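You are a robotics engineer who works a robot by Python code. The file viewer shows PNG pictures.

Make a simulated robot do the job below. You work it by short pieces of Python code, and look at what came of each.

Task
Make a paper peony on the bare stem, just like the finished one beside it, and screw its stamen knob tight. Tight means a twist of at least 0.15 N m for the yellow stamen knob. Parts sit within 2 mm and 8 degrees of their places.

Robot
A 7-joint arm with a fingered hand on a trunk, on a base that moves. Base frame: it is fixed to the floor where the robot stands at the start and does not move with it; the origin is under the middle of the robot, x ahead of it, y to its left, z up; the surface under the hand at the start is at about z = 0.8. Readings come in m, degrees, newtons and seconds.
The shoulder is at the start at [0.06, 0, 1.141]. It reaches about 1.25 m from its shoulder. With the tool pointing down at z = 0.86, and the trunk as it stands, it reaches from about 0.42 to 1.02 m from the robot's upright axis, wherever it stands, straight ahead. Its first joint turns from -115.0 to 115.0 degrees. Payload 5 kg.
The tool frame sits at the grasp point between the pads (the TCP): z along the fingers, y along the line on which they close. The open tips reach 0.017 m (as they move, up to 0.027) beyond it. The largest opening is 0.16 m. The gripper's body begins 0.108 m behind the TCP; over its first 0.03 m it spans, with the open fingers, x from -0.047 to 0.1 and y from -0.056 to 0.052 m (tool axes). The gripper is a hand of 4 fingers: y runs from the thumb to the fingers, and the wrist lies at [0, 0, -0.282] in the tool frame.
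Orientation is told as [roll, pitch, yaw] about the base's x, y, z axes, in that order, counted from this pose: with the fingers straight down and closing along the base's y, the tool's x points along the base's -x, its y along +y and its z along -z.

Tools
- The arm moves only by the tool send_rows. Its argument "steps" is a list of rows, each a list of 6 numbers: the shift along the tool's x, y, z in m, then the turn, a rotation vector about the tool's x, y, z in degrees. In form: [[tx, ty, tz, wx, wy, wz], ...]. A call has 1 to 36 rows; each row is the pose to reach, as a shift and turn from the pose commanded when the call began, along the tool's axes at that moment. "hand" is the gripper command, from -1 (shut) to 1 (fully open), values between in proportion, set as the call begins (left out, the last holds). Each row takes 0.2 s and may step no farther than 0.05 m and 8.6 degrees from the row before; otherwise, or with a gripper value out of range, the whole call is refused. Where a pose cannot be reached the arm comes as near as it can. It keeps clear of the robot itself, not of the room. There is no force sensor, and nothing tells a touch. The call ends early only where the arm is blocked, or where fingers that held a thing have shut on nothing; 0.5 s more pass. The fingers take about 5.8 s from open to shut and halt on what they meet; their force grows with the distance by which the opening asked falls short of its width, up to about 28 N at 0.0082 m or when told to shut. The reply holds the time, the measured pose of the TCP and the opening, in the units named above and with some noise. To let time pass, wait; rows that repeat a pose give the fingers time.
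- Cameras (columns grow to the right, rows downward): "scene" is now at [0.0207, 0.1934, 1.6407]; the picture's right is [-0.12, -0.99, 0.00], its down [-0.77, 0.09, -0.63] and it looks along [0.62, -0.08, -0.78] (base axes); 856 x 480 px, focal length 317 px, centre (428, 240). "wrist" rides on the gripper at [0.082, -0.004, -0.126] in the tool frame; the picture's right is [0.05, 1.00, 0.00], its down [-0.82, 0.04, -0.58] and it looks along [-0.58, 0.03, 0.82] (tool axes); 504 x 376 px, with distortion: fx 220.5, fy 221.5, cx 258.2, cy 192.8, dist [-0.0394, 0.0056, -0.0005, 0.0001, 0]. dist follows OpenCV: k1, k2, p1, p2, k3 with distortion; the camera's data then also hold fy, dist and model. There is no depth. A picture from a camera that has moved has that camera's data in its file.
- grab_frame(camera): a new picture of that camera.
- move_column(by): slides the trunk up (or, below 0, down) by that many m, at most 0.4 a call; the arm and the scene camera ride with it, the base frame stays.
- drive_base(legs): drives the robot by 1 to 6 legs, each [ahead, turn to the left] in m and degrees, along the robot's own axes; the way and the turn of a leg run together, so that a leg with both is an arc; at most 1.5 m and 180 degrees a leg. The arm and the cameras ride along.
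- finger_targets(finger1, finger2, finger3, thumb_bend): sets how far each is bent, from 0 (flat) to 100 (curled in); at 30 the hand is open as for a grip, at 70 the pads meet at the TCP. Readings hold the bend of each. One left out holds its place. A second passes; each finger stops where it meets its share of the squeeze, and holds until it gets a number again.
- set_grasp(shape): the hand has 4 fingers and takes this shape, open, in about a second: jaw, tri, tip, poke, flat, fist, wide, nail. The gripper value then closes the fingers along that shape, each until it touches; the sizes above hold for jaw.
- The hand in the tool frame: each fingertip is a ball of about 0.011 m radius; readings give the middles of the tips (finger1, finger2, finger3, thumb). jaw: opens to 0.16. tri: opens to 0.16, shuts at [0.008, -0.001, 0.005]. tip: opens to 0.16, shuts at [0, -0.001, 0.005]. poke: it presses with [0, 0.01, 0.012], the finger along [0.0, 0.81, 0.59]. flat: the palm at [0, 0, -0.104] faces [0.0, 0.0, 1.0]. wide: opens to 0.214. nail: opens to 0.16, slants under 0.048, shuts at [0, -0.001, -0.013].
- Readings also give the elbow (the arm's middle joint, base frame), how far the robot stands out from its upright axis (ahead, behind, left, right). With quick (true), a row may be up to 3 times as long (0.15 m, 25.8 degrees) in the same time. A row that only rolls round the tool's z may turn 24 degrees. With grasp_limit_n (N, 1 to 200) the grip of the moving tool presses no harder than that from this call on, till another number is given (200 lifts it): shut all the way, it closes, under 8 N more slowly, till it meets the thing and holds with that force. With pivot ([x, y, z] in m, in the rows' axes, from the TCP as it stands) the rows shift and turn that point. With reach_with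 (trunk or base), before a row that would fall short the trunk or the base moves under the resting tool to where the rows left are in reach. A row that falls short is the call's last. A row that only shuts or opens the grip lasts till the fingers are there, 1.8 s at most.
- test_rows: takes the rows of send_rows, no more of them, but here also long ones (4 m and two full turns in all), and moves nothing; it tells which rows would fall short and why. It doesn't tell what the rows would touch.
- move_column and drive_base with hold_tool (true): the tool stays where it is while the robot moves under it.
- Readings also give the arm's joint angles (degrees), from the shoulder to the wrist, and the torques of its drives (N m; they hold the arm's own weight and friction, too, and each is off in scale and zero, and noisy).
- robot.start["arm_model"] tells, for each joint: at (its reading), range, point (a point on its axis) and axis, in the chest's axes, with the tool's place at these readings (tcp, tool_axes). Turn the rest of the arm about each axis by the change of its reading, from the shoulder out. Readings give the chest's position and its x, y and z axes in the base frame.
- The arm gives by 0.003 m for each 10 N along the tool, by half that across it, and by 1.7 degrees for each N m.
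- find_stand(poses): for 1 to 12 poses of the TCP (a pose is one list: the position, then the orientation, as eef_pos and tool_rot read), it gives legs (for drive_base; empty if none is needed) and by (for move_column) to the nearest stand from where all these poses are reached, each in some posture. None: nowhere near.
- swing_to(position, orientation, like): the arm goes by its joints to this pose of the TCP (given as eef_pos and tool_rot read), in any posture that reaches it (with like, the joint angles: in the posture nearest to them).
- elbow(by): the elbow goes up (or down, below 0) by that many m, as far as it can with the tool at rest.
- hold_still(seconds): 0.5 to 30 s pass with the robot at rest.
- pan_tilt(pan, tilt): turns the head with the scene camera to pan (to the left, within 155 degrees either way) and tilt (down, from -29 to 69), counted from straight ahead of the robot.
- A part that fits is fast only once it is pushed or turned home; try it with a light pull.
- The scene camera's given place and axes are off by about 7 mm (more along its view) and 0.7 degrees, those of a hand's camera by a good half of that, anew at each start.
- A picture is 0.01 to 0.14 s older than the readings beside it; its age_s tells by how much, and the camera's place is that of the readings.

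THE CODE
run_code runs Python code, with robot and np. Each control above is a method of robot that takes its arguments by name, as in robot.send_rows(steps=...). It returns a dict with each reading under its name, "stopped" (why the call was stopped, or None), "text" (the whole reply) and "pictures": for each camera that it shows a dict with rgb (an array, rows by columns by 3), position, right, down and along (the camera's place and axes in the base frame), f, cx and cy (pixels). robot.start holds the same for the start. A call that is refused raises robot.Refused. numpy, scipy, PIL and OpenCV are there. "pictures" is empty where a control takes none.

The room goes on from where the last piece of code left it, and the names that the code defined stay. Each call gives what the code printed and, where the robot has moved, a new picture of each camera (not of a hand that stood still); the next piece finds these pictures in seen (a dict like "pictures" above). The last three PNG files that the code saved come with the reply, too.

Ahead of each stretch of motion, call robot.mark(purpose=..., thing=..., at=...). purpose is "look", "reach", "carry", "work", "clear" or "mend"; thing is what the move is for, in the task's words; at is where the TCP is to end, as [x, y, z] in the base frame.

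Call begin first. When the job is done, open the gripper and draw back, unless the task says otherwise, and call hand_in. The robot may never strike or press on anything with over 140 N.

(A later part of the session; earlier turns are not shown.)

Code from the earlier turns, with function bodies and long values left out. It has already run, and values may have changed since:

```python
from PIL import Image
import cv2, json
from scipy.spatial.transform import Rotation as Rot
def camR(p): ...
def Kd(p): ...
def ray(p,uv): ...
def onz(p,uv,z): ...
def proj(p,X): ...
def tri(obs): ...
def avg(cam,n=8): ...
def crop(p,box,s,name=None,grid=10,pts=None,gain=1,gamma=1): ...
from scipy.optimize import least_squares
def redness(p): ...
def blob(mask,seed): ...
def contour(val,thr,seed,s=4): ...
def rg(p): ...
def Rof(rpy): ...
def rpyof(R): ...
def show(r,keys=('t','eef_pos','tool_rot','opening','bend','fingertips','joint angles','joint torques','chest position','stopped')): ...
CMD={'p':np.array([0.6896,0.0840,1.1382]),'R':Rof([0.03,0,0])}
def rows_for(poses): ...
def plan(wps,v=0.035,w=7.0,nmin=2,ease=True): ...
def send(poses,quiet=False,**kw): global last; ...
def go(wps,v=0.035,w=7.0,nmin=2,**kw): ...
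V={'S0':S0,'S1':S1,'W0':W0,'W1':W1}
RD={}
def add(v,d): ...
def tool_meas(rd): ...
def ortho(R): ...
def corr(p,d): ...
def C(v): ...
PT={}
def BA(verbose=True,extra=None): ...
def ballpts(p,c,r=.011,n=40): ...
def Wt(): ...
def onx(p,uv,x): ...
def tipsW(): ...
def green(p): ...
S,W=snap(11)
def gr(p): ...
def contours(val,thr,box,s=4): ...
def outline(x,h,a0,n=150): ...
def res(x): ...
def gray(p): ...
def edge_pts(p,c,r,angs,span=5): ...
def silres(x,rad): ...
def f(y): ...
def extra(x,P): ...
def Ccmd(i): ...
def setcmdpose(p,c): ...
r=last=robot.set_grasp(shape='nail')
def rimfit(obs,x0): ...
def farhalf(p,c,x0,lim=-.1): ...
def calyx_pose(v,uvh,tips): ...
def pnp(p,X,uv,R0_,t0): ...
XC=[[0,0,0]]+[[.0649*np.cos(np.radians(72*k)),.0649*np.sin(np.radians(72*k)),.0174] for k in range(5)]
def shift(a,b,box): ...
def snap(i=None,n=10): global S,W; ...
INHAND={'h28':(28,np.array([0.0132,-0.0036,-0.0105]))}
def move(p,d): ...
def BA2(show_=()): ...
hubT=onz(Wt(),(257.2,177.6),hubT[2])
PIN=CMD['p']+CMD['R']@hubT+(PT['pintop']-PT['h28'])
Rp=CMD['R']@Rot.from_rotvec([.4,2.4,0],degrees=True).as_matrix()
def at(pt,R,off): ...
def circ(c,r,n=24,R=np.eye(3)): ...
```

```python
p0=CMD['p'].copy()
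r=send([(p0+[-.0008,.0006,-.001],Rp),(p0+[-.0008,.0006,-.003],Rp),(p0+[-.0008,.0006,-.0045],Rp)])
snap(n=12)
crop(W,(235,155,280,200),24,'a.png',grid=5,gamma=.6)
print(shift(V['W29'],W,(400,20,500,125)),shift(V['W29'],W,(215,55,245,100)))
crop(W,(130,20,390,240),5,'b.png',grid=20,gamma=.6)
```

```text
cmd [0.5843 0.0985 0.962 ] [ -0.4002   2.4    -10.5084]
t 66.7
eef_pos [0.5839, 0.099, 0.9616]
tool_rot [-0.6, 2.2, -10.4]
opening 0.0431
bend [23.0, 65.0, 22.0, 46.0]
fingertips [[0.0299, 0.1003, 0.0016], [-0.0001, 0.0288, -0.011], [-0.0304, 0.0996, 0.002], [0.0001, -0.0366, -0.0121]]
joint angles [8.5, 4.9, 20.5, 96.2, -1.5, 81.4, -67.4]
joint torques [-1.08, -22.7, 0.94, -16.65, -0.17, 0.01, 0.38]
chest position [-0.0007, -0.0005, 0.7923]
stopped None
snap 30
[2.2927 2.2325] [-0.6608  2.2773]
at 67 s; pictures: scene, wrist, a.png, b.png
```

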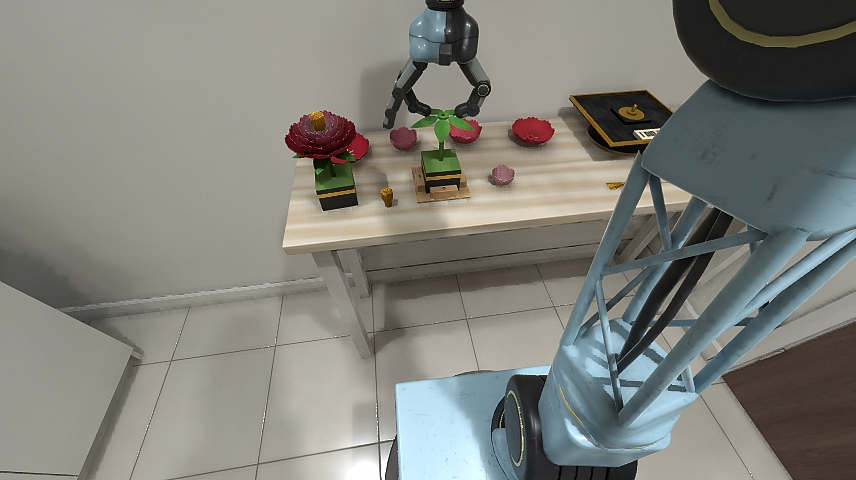

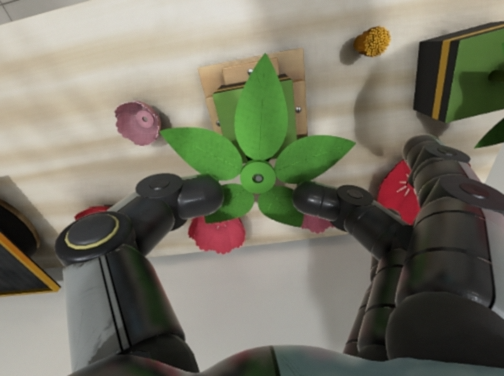

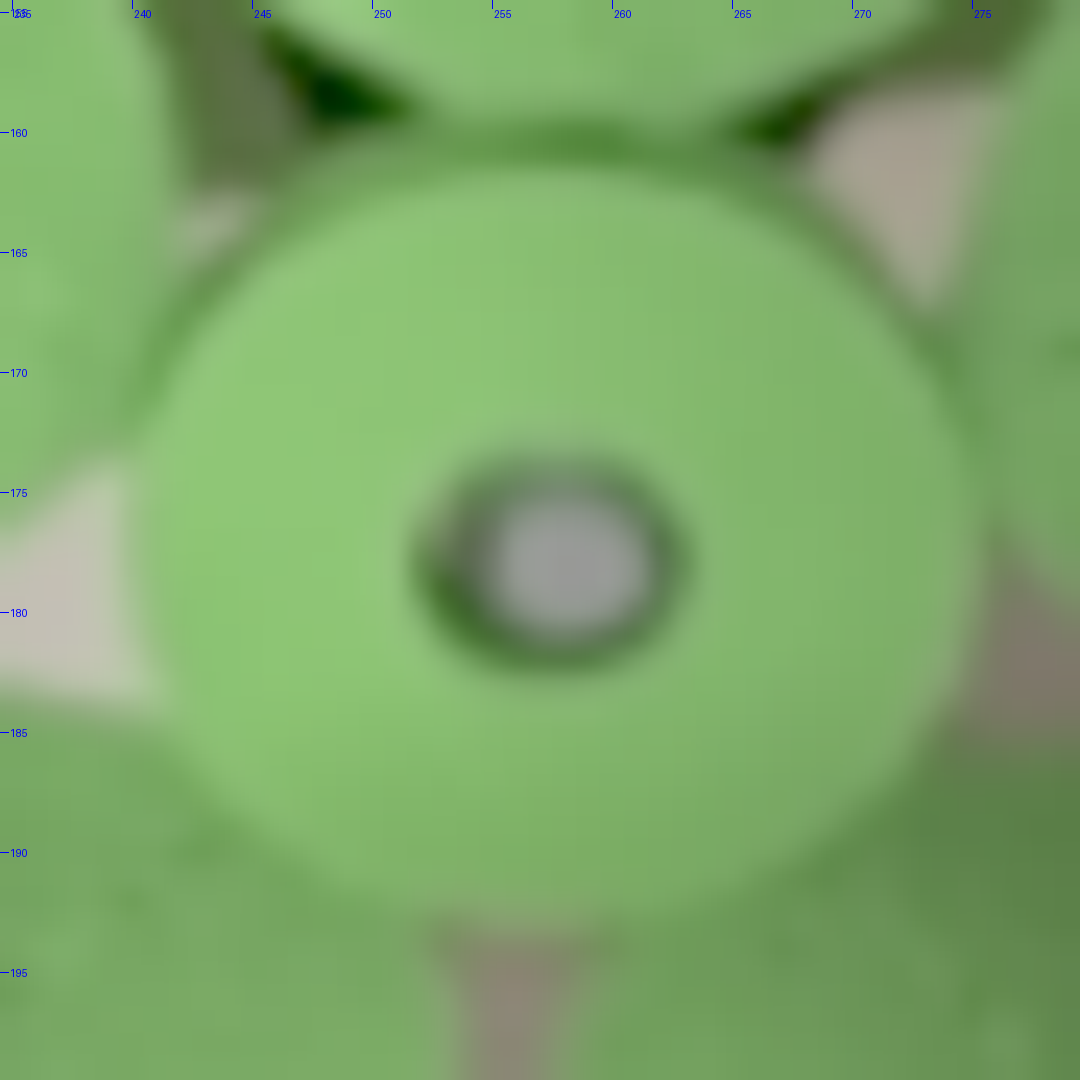

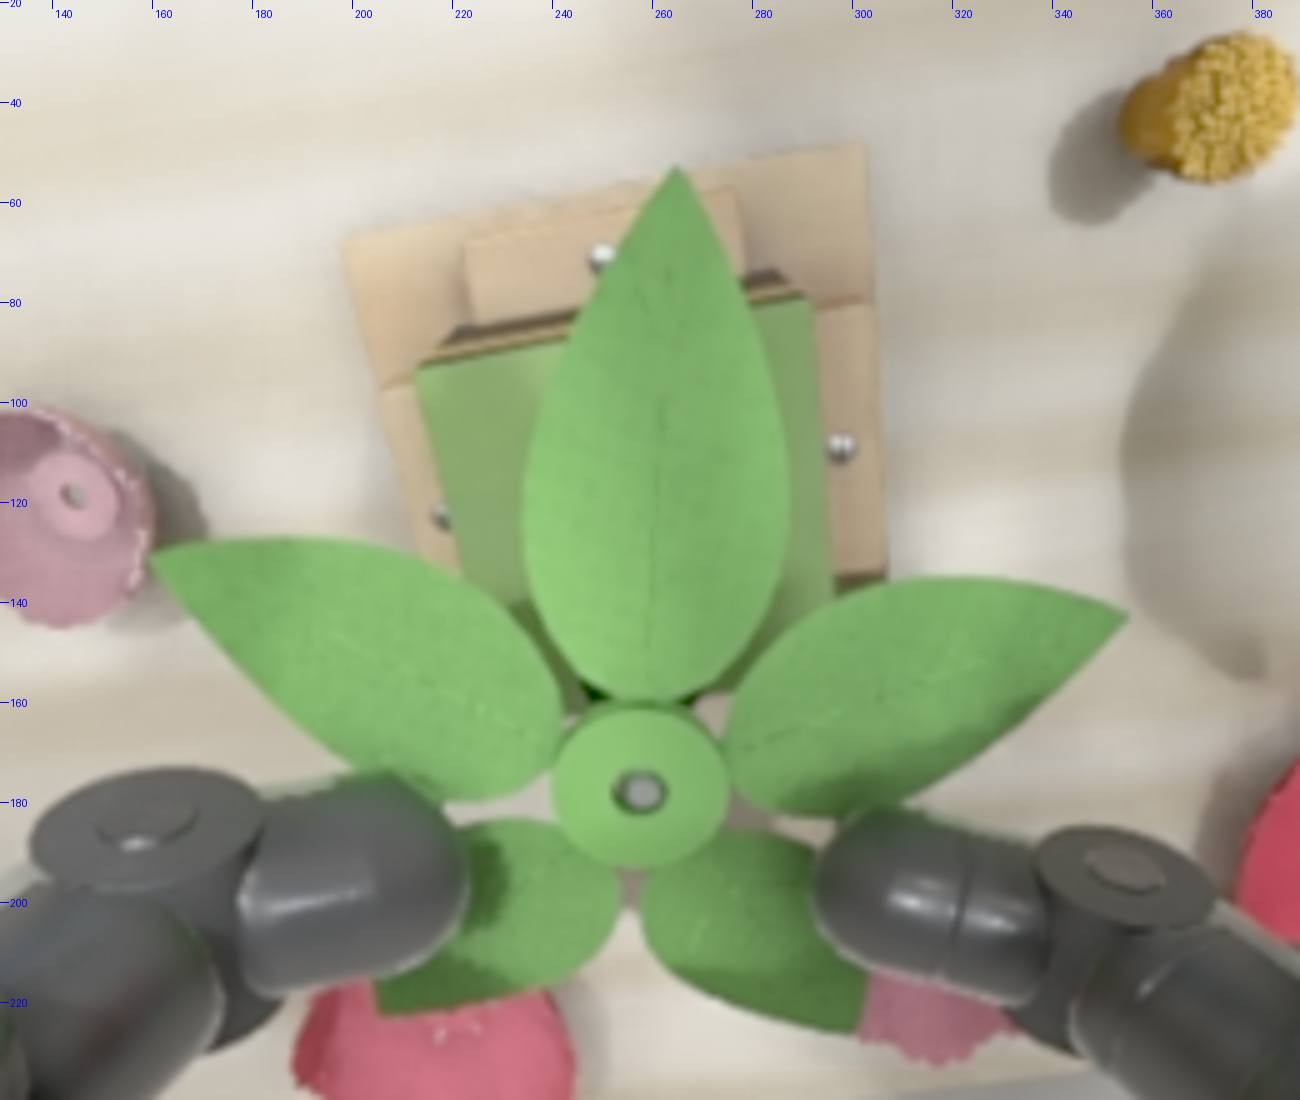

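```python
p0=CMD['p'].copy()
r=go([(p0+[.0003,.0003,-.006],Rp),(p0+[.0003,.0003,-.0315],Rp)],v=.006)
snap(n=12)
crop(W,(225,150,290,225),14,'a.png',grid=5,gamma=.6)
crop(S,(400,95,490,165),14,'c.png',gamma=.7,pts=[proj(C(S),PT['collar']+[0,0,d]) for d in (0,.0035)])
```

```text
cmd [0.5846 0.0988 0.9305] [ -0.4002   2.4    -10.5084]
t 68.4
eef_pos [0.5845, 0.0995, 0.9293]
tool_rot [-0.6, 2.2, -10.4]
opening 0.0431
bend [23.0, 65.0, 22.0, 46.0]
fingertips [[0.0299, 0.1003, 0.0016], [-0.0001, 0.0288, -0.011], [-0.0304, 0.0996, 0.002], [0.0001, -0.0366, -0.0121]]
joint angles [8.3, 5.5, 20.4, 99.5, -1.7, 77.6, -67.1]
joint torques [-1.3, -21.21, 0.51, -15.48, -0.28, -0.12, 0.37]
chest position [-0.0008, -0.0005, 0.7923]
stopped None
snap 31
at 68 s; pictures: scene, wrist, a.png, c.png
```

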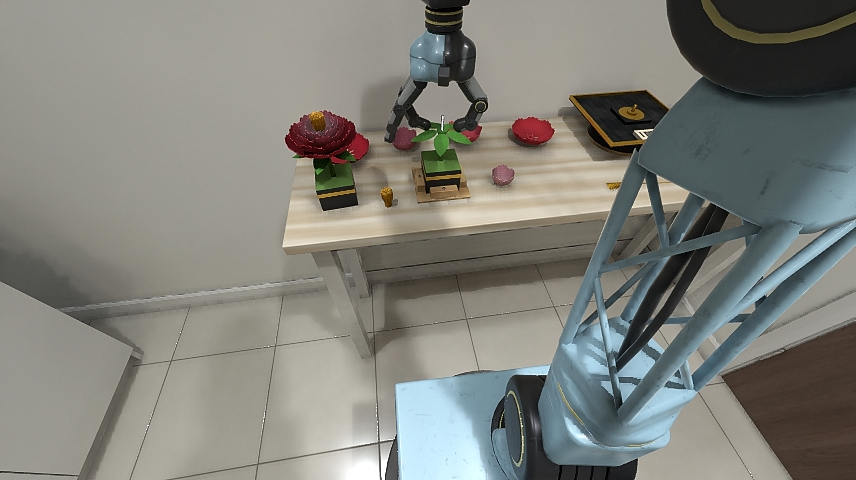

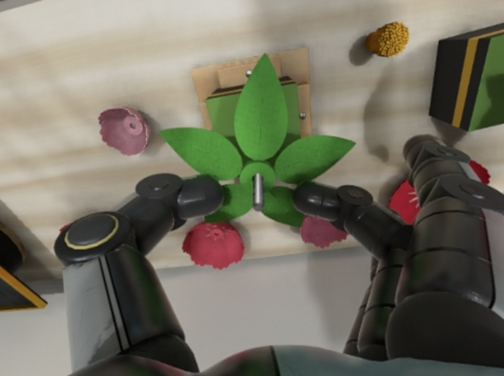

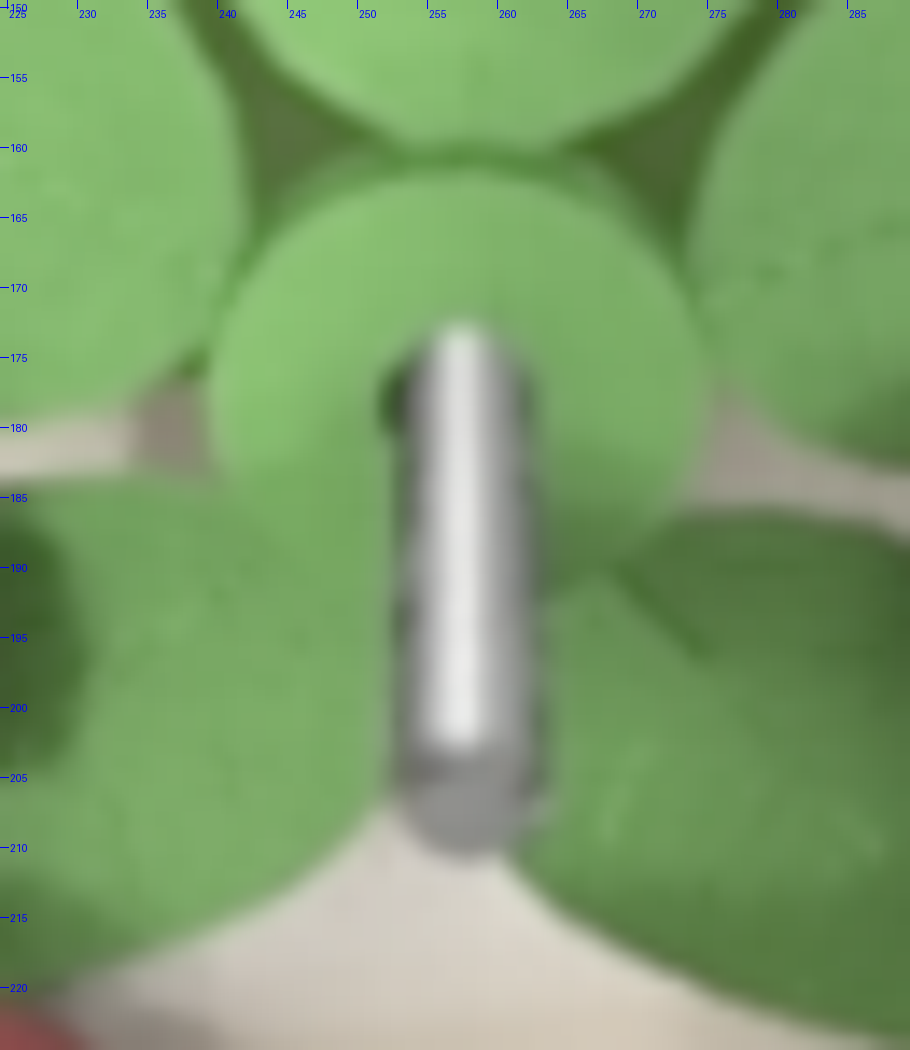

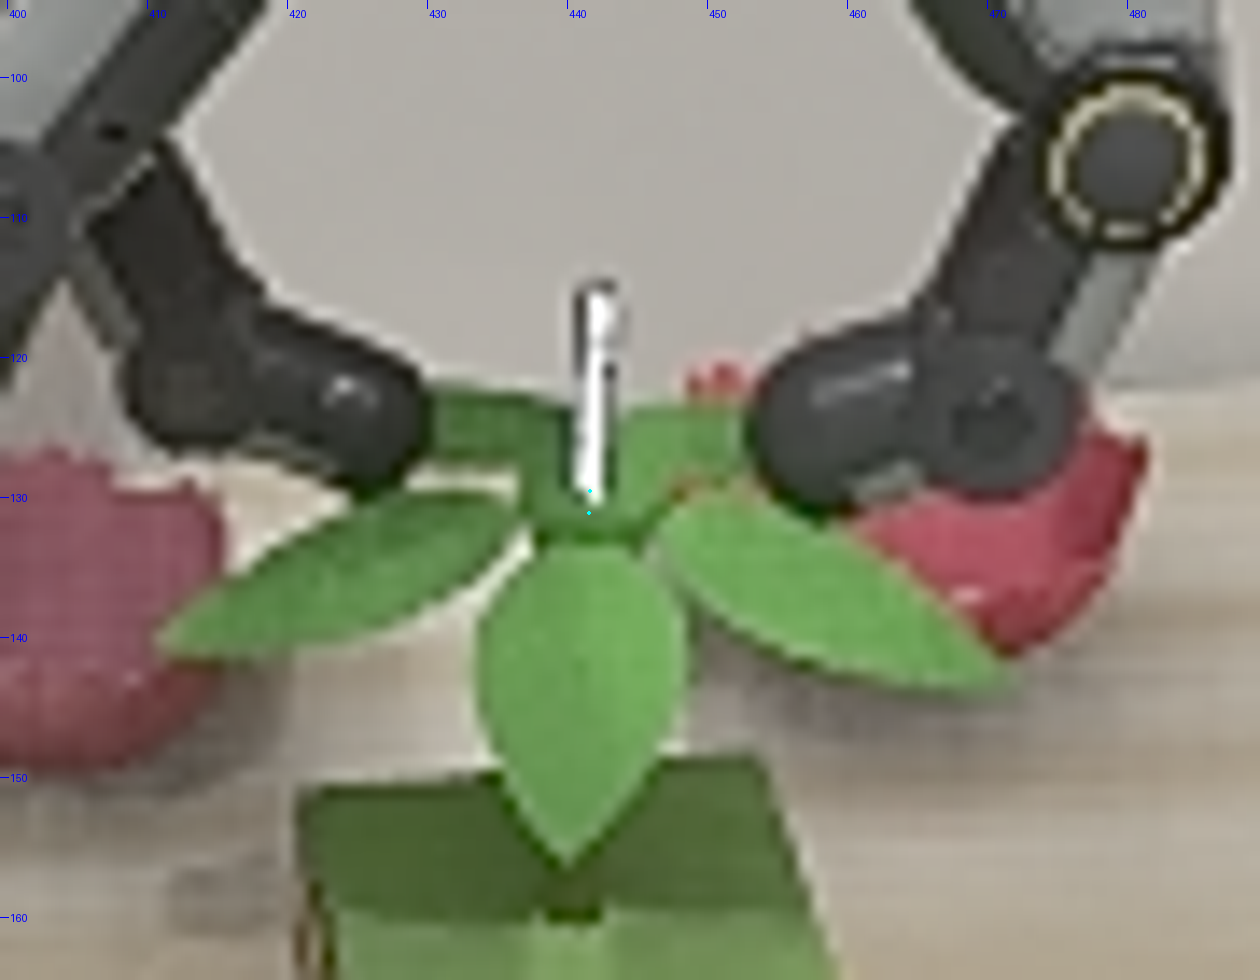

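```python
p=C('W0');c=contour(rg(p),55,(380,85));c=c[~((c[:,0]>384)&(c[:,1]>126))]
def res(x): return (np.linalg.norm(onz(p,c,x[0])[:,:2]-PT['c1'][:2],axis=1)-x[1])*1e3
s=least_squares(res,[.825,.06],x_scale=.001);print('c1 rim',PT['c1'],s.x,np.std(s.fun))
q=onz(p,c,s.x[0])[:,:2]-PT['c1'][:2];rr=np.linalg.norm(q,axis=1);print(rr.min(),rr.max())
for uv in [(100,145.5),(240,145.8),(380,147.3)]: print('back edge',onz(p,uv,.7995))
for uv in [(100,148),(240,148.5)]: print(onz(p,uv,.7995))
for uv in [(130,345),(320,318)]: print('floor/wall',onz(C('S0'),uv,0.03))
print('left edge',onz(p,(445,65),.7995),onz(p,(418,135),.7995))
MC=np.array([0.5545,0.3265,0.])
pts=[]
base=0.9349-0.0045+0.0035
for i,(r_,h_) in enumerate([(s.x[1],s.x[0]-.7995),(.0542,.030),(.0432,.0387),(.0337,.034),(.0249,.029)]): pts.append(circ(MC+[0,0,base+i*.004+h_],r_,40))
pts=np.vstack(pts)
crop(V['S1'],(280,100,370,180),14,'a.png',gamma=.6,pts=np.vstack([proj(C('S1'),pts),proj(C('S1'),circ(np.r_[PT['c1'][:2],s.x[0]],s.x[1],60))]))
crop(V['W2'],(200,140,400,300),6,'b.png',gamma=1)
```

```text
c1 rim [0.7072 0.3199 0.8033] [0.8243 0.0628] 1.2553761502793344
0.06005311525603719 0.0651761864718317
back edge [ 0.8227 -0.2682  0.7995]
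back edge [0.8116 0.0495 0.7995]
back edge [0.8001 0.3691 0.7995]
[ 0.8289 -0.2705  0.7995]
[0.8181 0.0495 0.7995]
floor/wall [0.7773 1.6272 0.03  ]
floor/wall [0.8165 0.6774 0.03  ]
left edge [0.6293 0.4345 0.7995] [0.7666 0.4453 0.7995]
at 68 s; pictures: a.png, b.png
```

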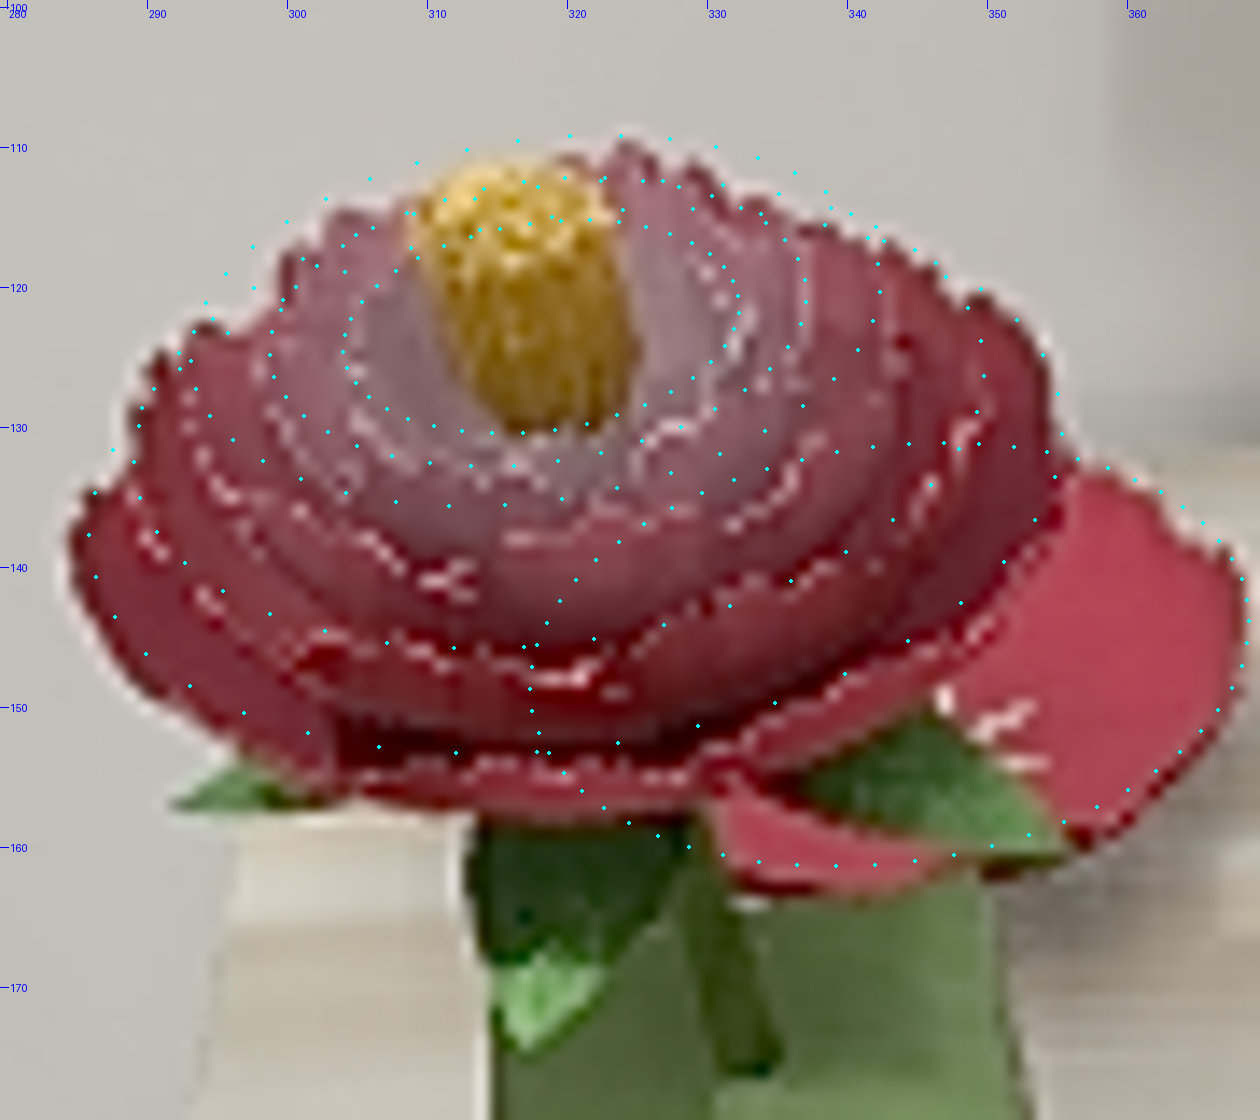

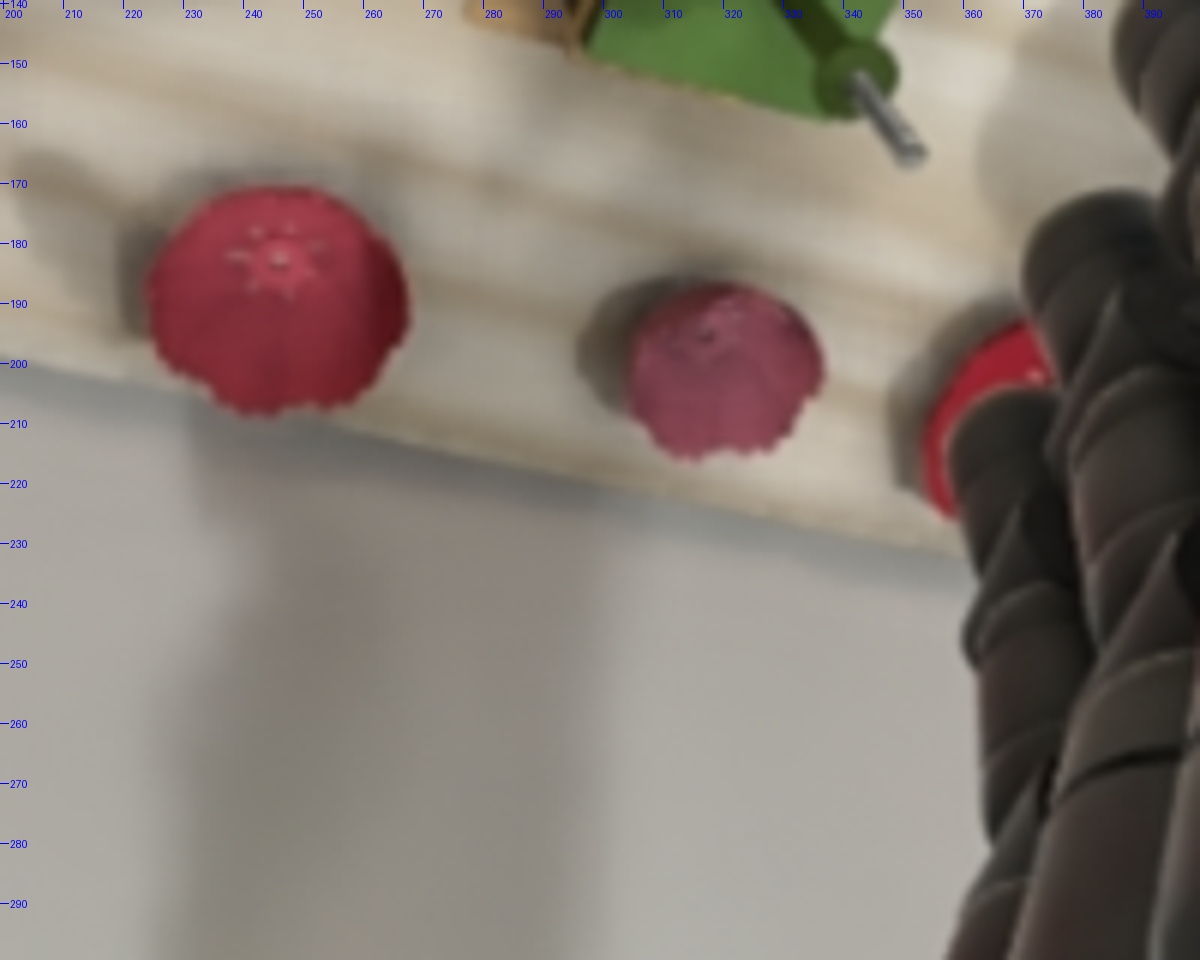

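```python
p0=CMD['p'].copy()
robot.mark(purpose='clear',thing='green calyx',at=(p0+[0,0,.07]).tolist())
r=send([(p0,Rp)],hand=0.085/0.08-1,grasp_limit_n=200,quiet=True);print(last['opening'],last['t'])
snap(n=8);crop(W,(130,20,390,240),4,'a.png',grid=20,gamma=.6)
assert last['opening']>0.075
robot.mark(purpose='reach',thing='largest petal cup',at=[.707,.32,.827])
r=go([(p0+[0,0,.07],[0,0,-8]),([0.61,0.16,1.05],[0,0,8]),([0.655,0.275,1.06],[0,0,30])],hand=1)
snap(n=12)
crop(W,(230,0,504,220),5,'b.png',grid=20,gamma=.6)
crop(S,(400,95,490,165),14,'c.png',gamma=.7,pts=[proj(C(S),PT['collar']+[0,0,d]) for d in (0,.0035)])
```

```text
0.0842 69.7
snap 32
cmd [0.655 0.275 1.06 ] [ 0.  0. 30.]
t 72.2
eef_pos [0.6553, 0.2728, 1.0565]
tool_rot [-0.1, 0.5, 29.9]
opening 0.1601
bend [1.0, 30.0, 1.0, 29.0]
fingertips [[0.0299, 0.1236, -0.0139], [0.0004, 0.0912, 0.0066], [-0.0301, 0.1249, -0.0137], [0.0, -0.0927, 0.0035]]
joint angles [-4.0, 20.9, 31.6, 65.4, -11.1, 96.9, -87.3]
joint torques [-1.52, -32.39, 3.06, -15.41, -0.1, 0.07, 0.33]
chest position [-0.0001, 0.0003, 0.7912]
stopped None
snap 33
at 72 s; pictures: scene, wrist, a.png, b.png, c.png
```

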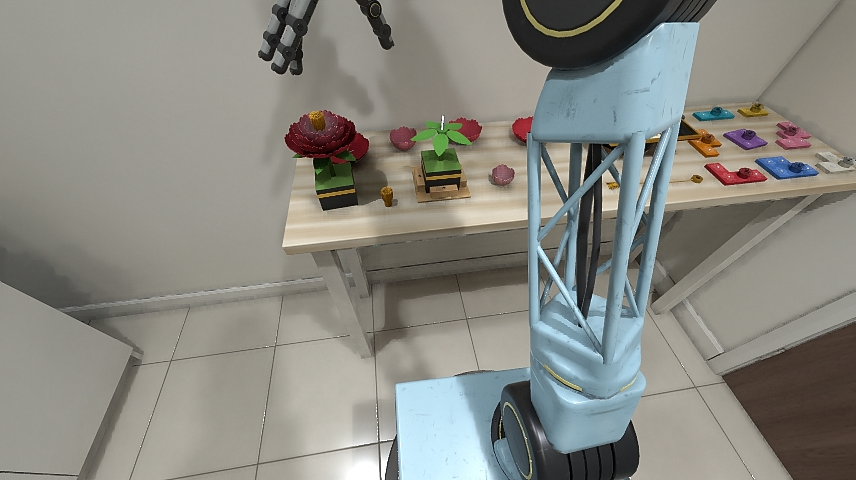

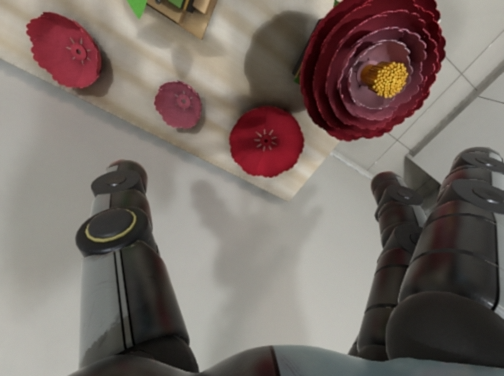

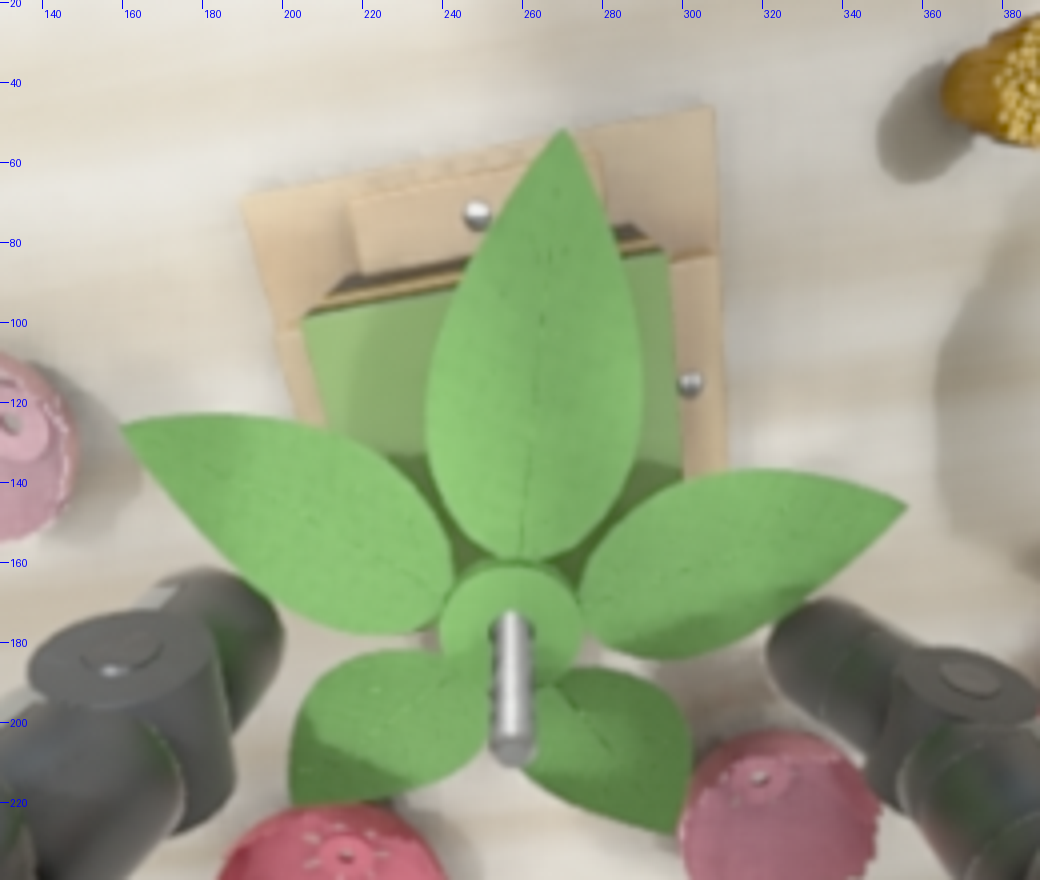

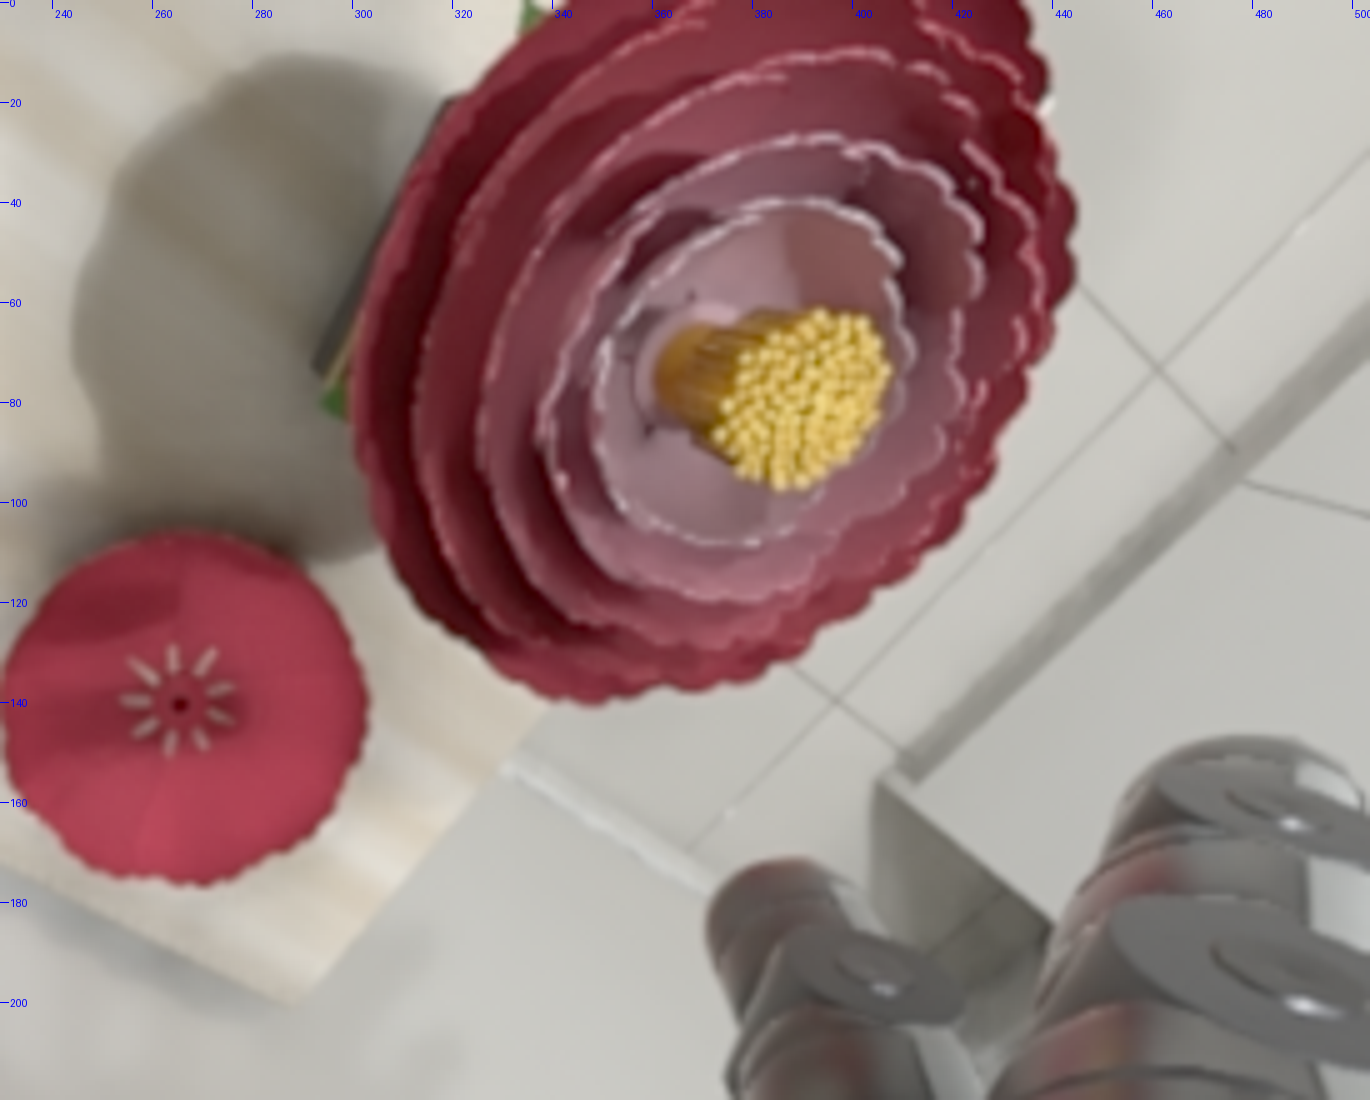

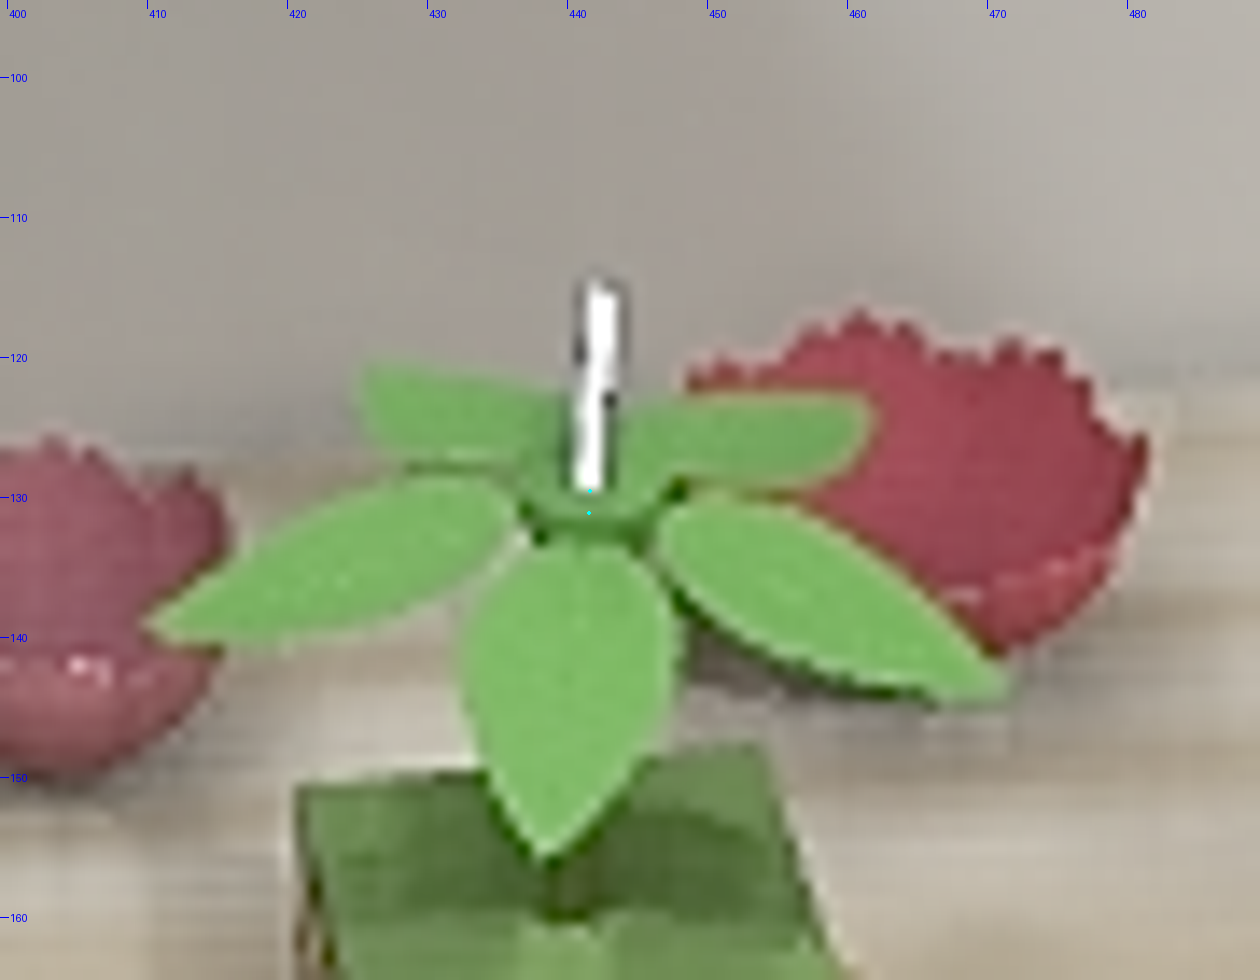

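```python
def snap(i=None,n=10):
    global S,W
    if i is None: i=max(RD)+1
    S=V['S%d'%i]=avg('scene',n);w=avg('wrist',n);W=V['W%d'%i]=setcmdpose(w,CMD);RD[i]=({k:v for k,v in last.items() if k!='pictures'},dict(CMD))
    print('snap',i,'cam read-cmd',np.round((w['position']-W['position'])*1e3,1),np.round(Rot.from_matrix(ortho(camR(w))@camR(W).T).as_rotvec(degrees=True),2));return S,W
snap(33,16)
def locate(p,obs,sp=.002,sr=.3):
    X=np.array([PT[k] if isinstance(k,str) else k for k,uv in obs]);U=np.array([uv for k,uv in obs])
    s=least_squares(lambda d:np.r_[(proj(move(p,d),X)-U).ravel()/.3,d[:3]/sp,d[3:]/np.radians(sr)],np.zeros(6),x_scale=.001)
    print('locate',np.round(s.x[:3]*1e3,2),np.round(np.degrees(s.x[3:]),2),np.round(s.fun[:-6]*.3,1));return move(p,s.x)
p33=locate(C('W33'),[('c1',(265.6,140.3)),('mknobtop',(390,79.5)),('mleafF',(293.3,80.5)),('c4',(182.5,101))])
def rect(p,c,z,half,n=600):
    t=np.linspace(-half,half,n);X,Y=np.meshgrid(t,-t)
    uv=proj(p,np.c_[X.ravel()+c[0],Y.ravel()+c[1],np.full(n*n,z)]).astype(np.float32).reshape(n,n,2)
    return cv2.remap(np.asarray(p['rgb'],np.float32),uv[...,0],uv[...,1],cv2.INTER_CUBIC)
def sv_(a,name,g=.6): Image.fromarray(np.clip((np.clip(a,0,255)/255)**g*255,0,255).astype(np.uint8)).save(name)
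def cyl(p,c,rfun,zs,n=1440):
    a=np.radians(np.arange(n)*360/n-180);A,Z=np.meshgrid(a,zs);R_=rfun(Z)
    uv=proj(p,np.c_[(c[0]+R_*np.cos(A)).ravel(),(c[1]+R_*np.sin(A)).ravel(),Z.ravel()]).astype(np.float32).reshape(len(zs),n,2)
    return cv2.remap(np.asarray(p['rgb'],np.float32),uv[...,0],uv[...,1],cv2.INTER_CUBIC)
a=rect(p33,MC,.969,.075,1100)
for k in range(0,360,10):
    d=np.array([np.cos(np.radians(k)),-np.sin(np.radians(k))]);cv2.putText(a,str(k),tuple((550+d*525-[12,-4]).astype(int).tolist()),0,.45,(0,0,255))
sv_(a,'a.png')
ims=[rect(p33,PT['c1'],.81,.075,500),rect(p33,[.7396,.0085],.815,.075,500),rect(p33,PT['c4'],.815,.075,500)]
sv_(np.hstack(ims),'b.png')
```

```text
snap 33 cam read-cmd [ 1.1 -2.4 -1. ] [-0.45  0.32  0.08]
locate [ 1.82 -2.59 -1.86] [-0.23  0.46 -0.  ] [-0.4 -0.4  0.4  0.1 -0.8  0.1  0.7  0. ]
at 72 s; pictures: a.png, b.png
```

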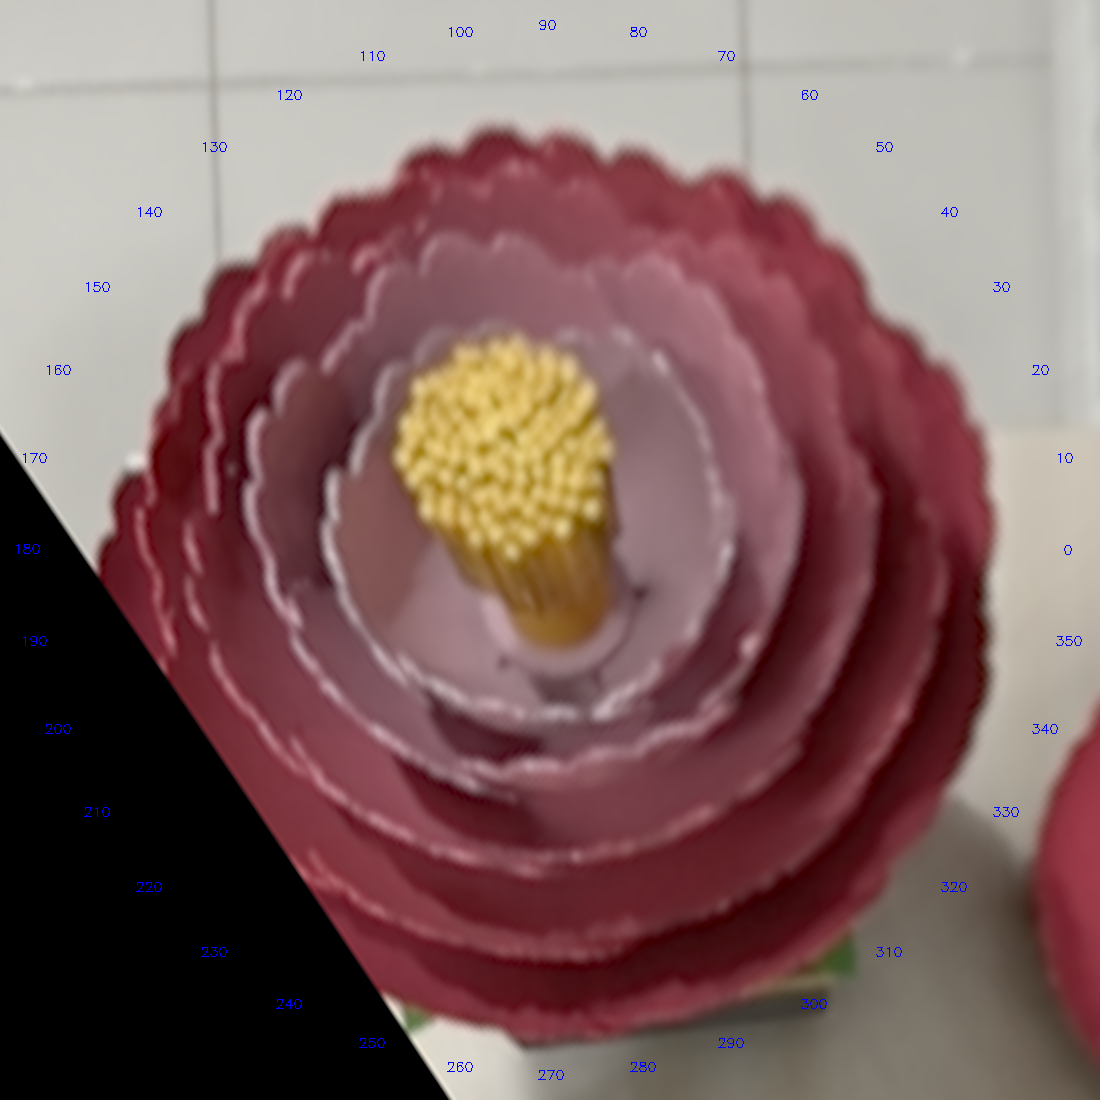

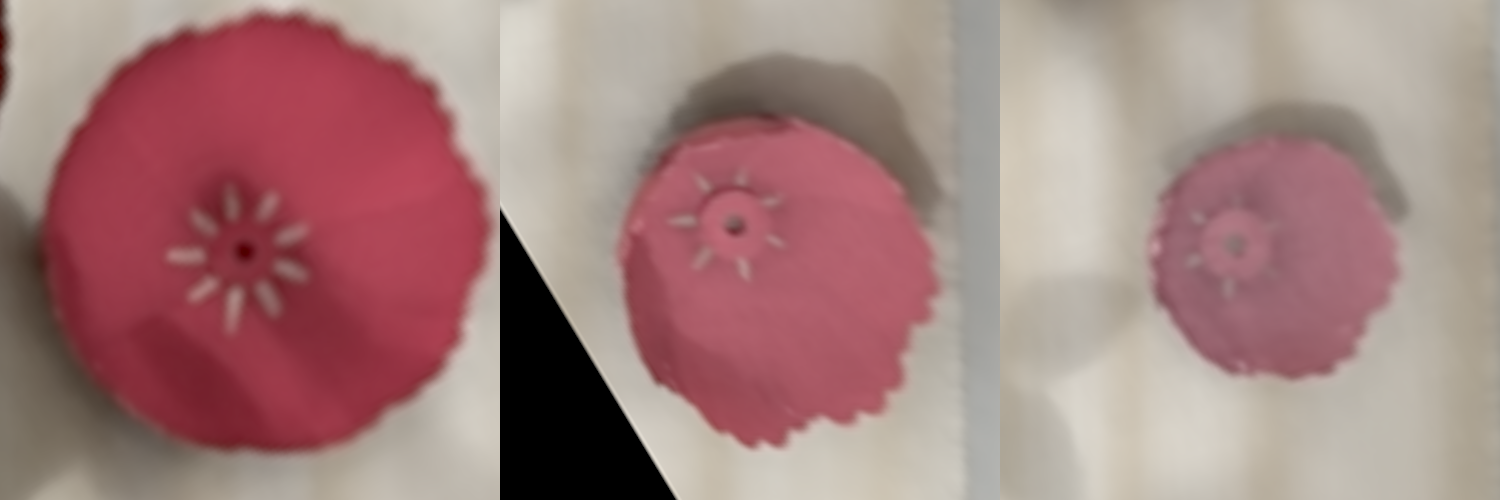

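```python
def az(p,uv,z,c):
    d=onz(p,uv,z)[:2]-np.array(c)[:2];return round(float(np.hypot(*d)),4),round(float(np.degrees(np.arctan2(d[1],d[0]))%360),1)
print('model c1 notches',az(C('W28'),(473,119),.953,MC),az(C('W0'),(430.5,44),.953,MC),az(C('W0'),(455,60.5),.953,MC),az(C('W0'),(494,49),.953,MC),az(C('S1'),(330,153.5),.953,MC),az(C('S1'),(303,152),.953,MC))
print('c2 slits',[az(C('W7'),uv,.804,onz(C('W7'),(211.5,253.2),.8039))[1]%45 for uv in [(195.5,242.5),(209.3,239),(221,243.5),(227,251),(191,252.5)]])
ims=[rect(C('W0'),MC,.956,.075,600),rect(C('S1'),MC,.956,.075,600),rect(p33,MC,.956,.075,600)]
sv_(np.hstack(ims),'a.png',.5)
ims=[rect(C(v),PT['c5'],.826,.04,450) for v in ['W2','W3','W29','W23']]
sv_(np.hstack(ims),'b.png',.7)
```

```text
model c1 notches (0.0639, 241.3) (0.0618, 319.2) (0.0613, 359.6) (0.0625, 42.8) (0.061, 198.2) (0.0562, 149.5)
c2 slits [42.30000000000001, 0.6999999999999886, 10.0, 14.400000000000006, 43.89999999999998]
at 72 s; pictures: a.png, b.png
```

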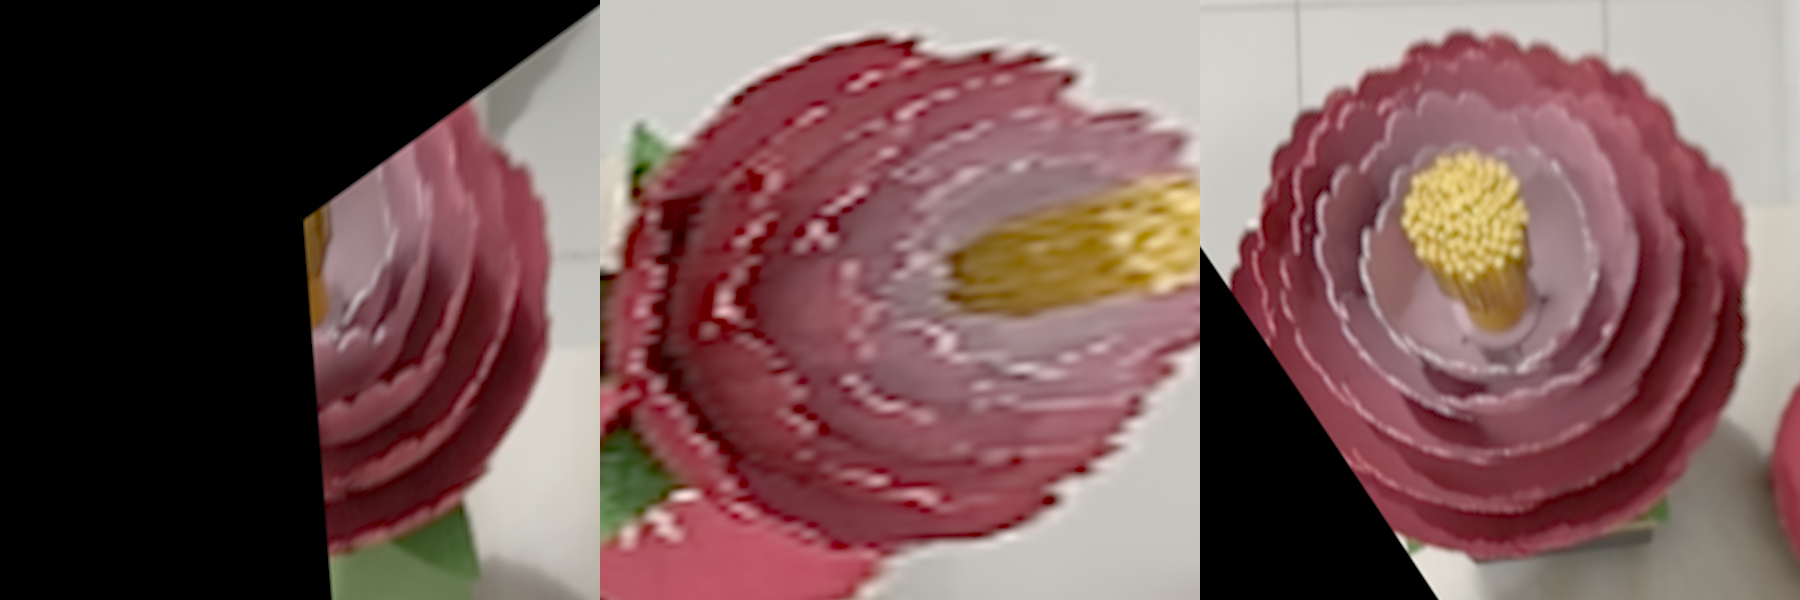

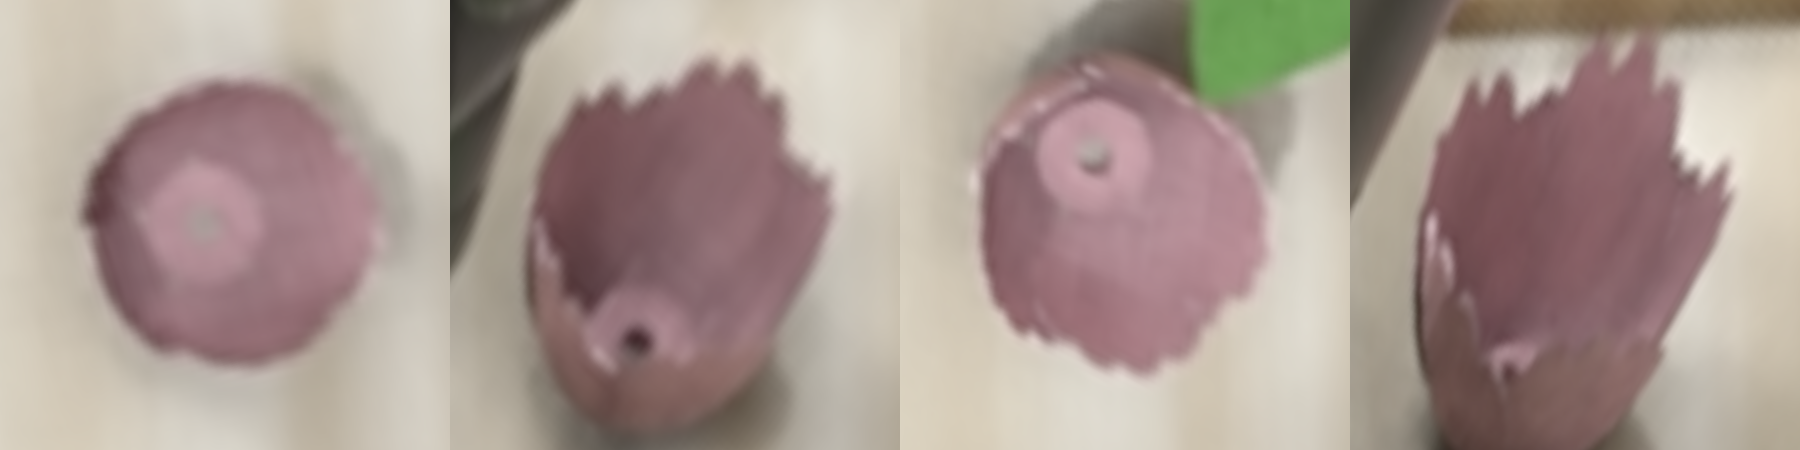

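```python
r=last=robot.set_grasp(shape='jaw')
c=PT['c1'];yaw=32
r=go([([c[0]-.004,c[1]-.004,1.025],[0,0,yaw]),([c[0],c[1],0.97],[0,0,yaw]),([c[0],c[1],0.868],[0,0,yaw])],v=.03,hand=0.148/0.08-1)
snap(n=8)
crop(W,(130,40,400,260),5,'a.png',grid=20,gamma=.6,pts=np.vstack([proj(C(W),c),proj(C(W),circ(np.r_[c[:2],.8235],.063))]))
crop(S,(270,30,440,180),7,'b.png',gamma=.7)
```

```text
cmd [0.7072 0.3199 0.868 ] [ 0.  0. 32.]
t 75.4
eef_pos [0.7077, 0.3212, 0.8662]
tool_rot [0.0, -0.1, 31.7]
opening 0.1477
bend [33.0, 33.0, 33.0, 33.0]
fingertips [[0.0298, 0.084, 0.0059], [0.0, 0.0856, 0.0057], [-0.0301, 0.0845, 0.0071], [0.0001, -0.0868, 0.004]]
joint angles [-6.5, 29.7, 30.5, 76.9, -14.9, 77.3, -84.9]
joint torques [-1.16, -38.51, 5.23, -15.69, -0.04, 0.06, 0.31]
chest position [-0.0, 0.0004, 0.7912]
stopped None
snap 34 cam read-cmd [ 0.3  1.5 -2.8] [ 0.05 -0.05 -0.08]
at 75 s; pictures: scene, wrist, a.png, b.png
```

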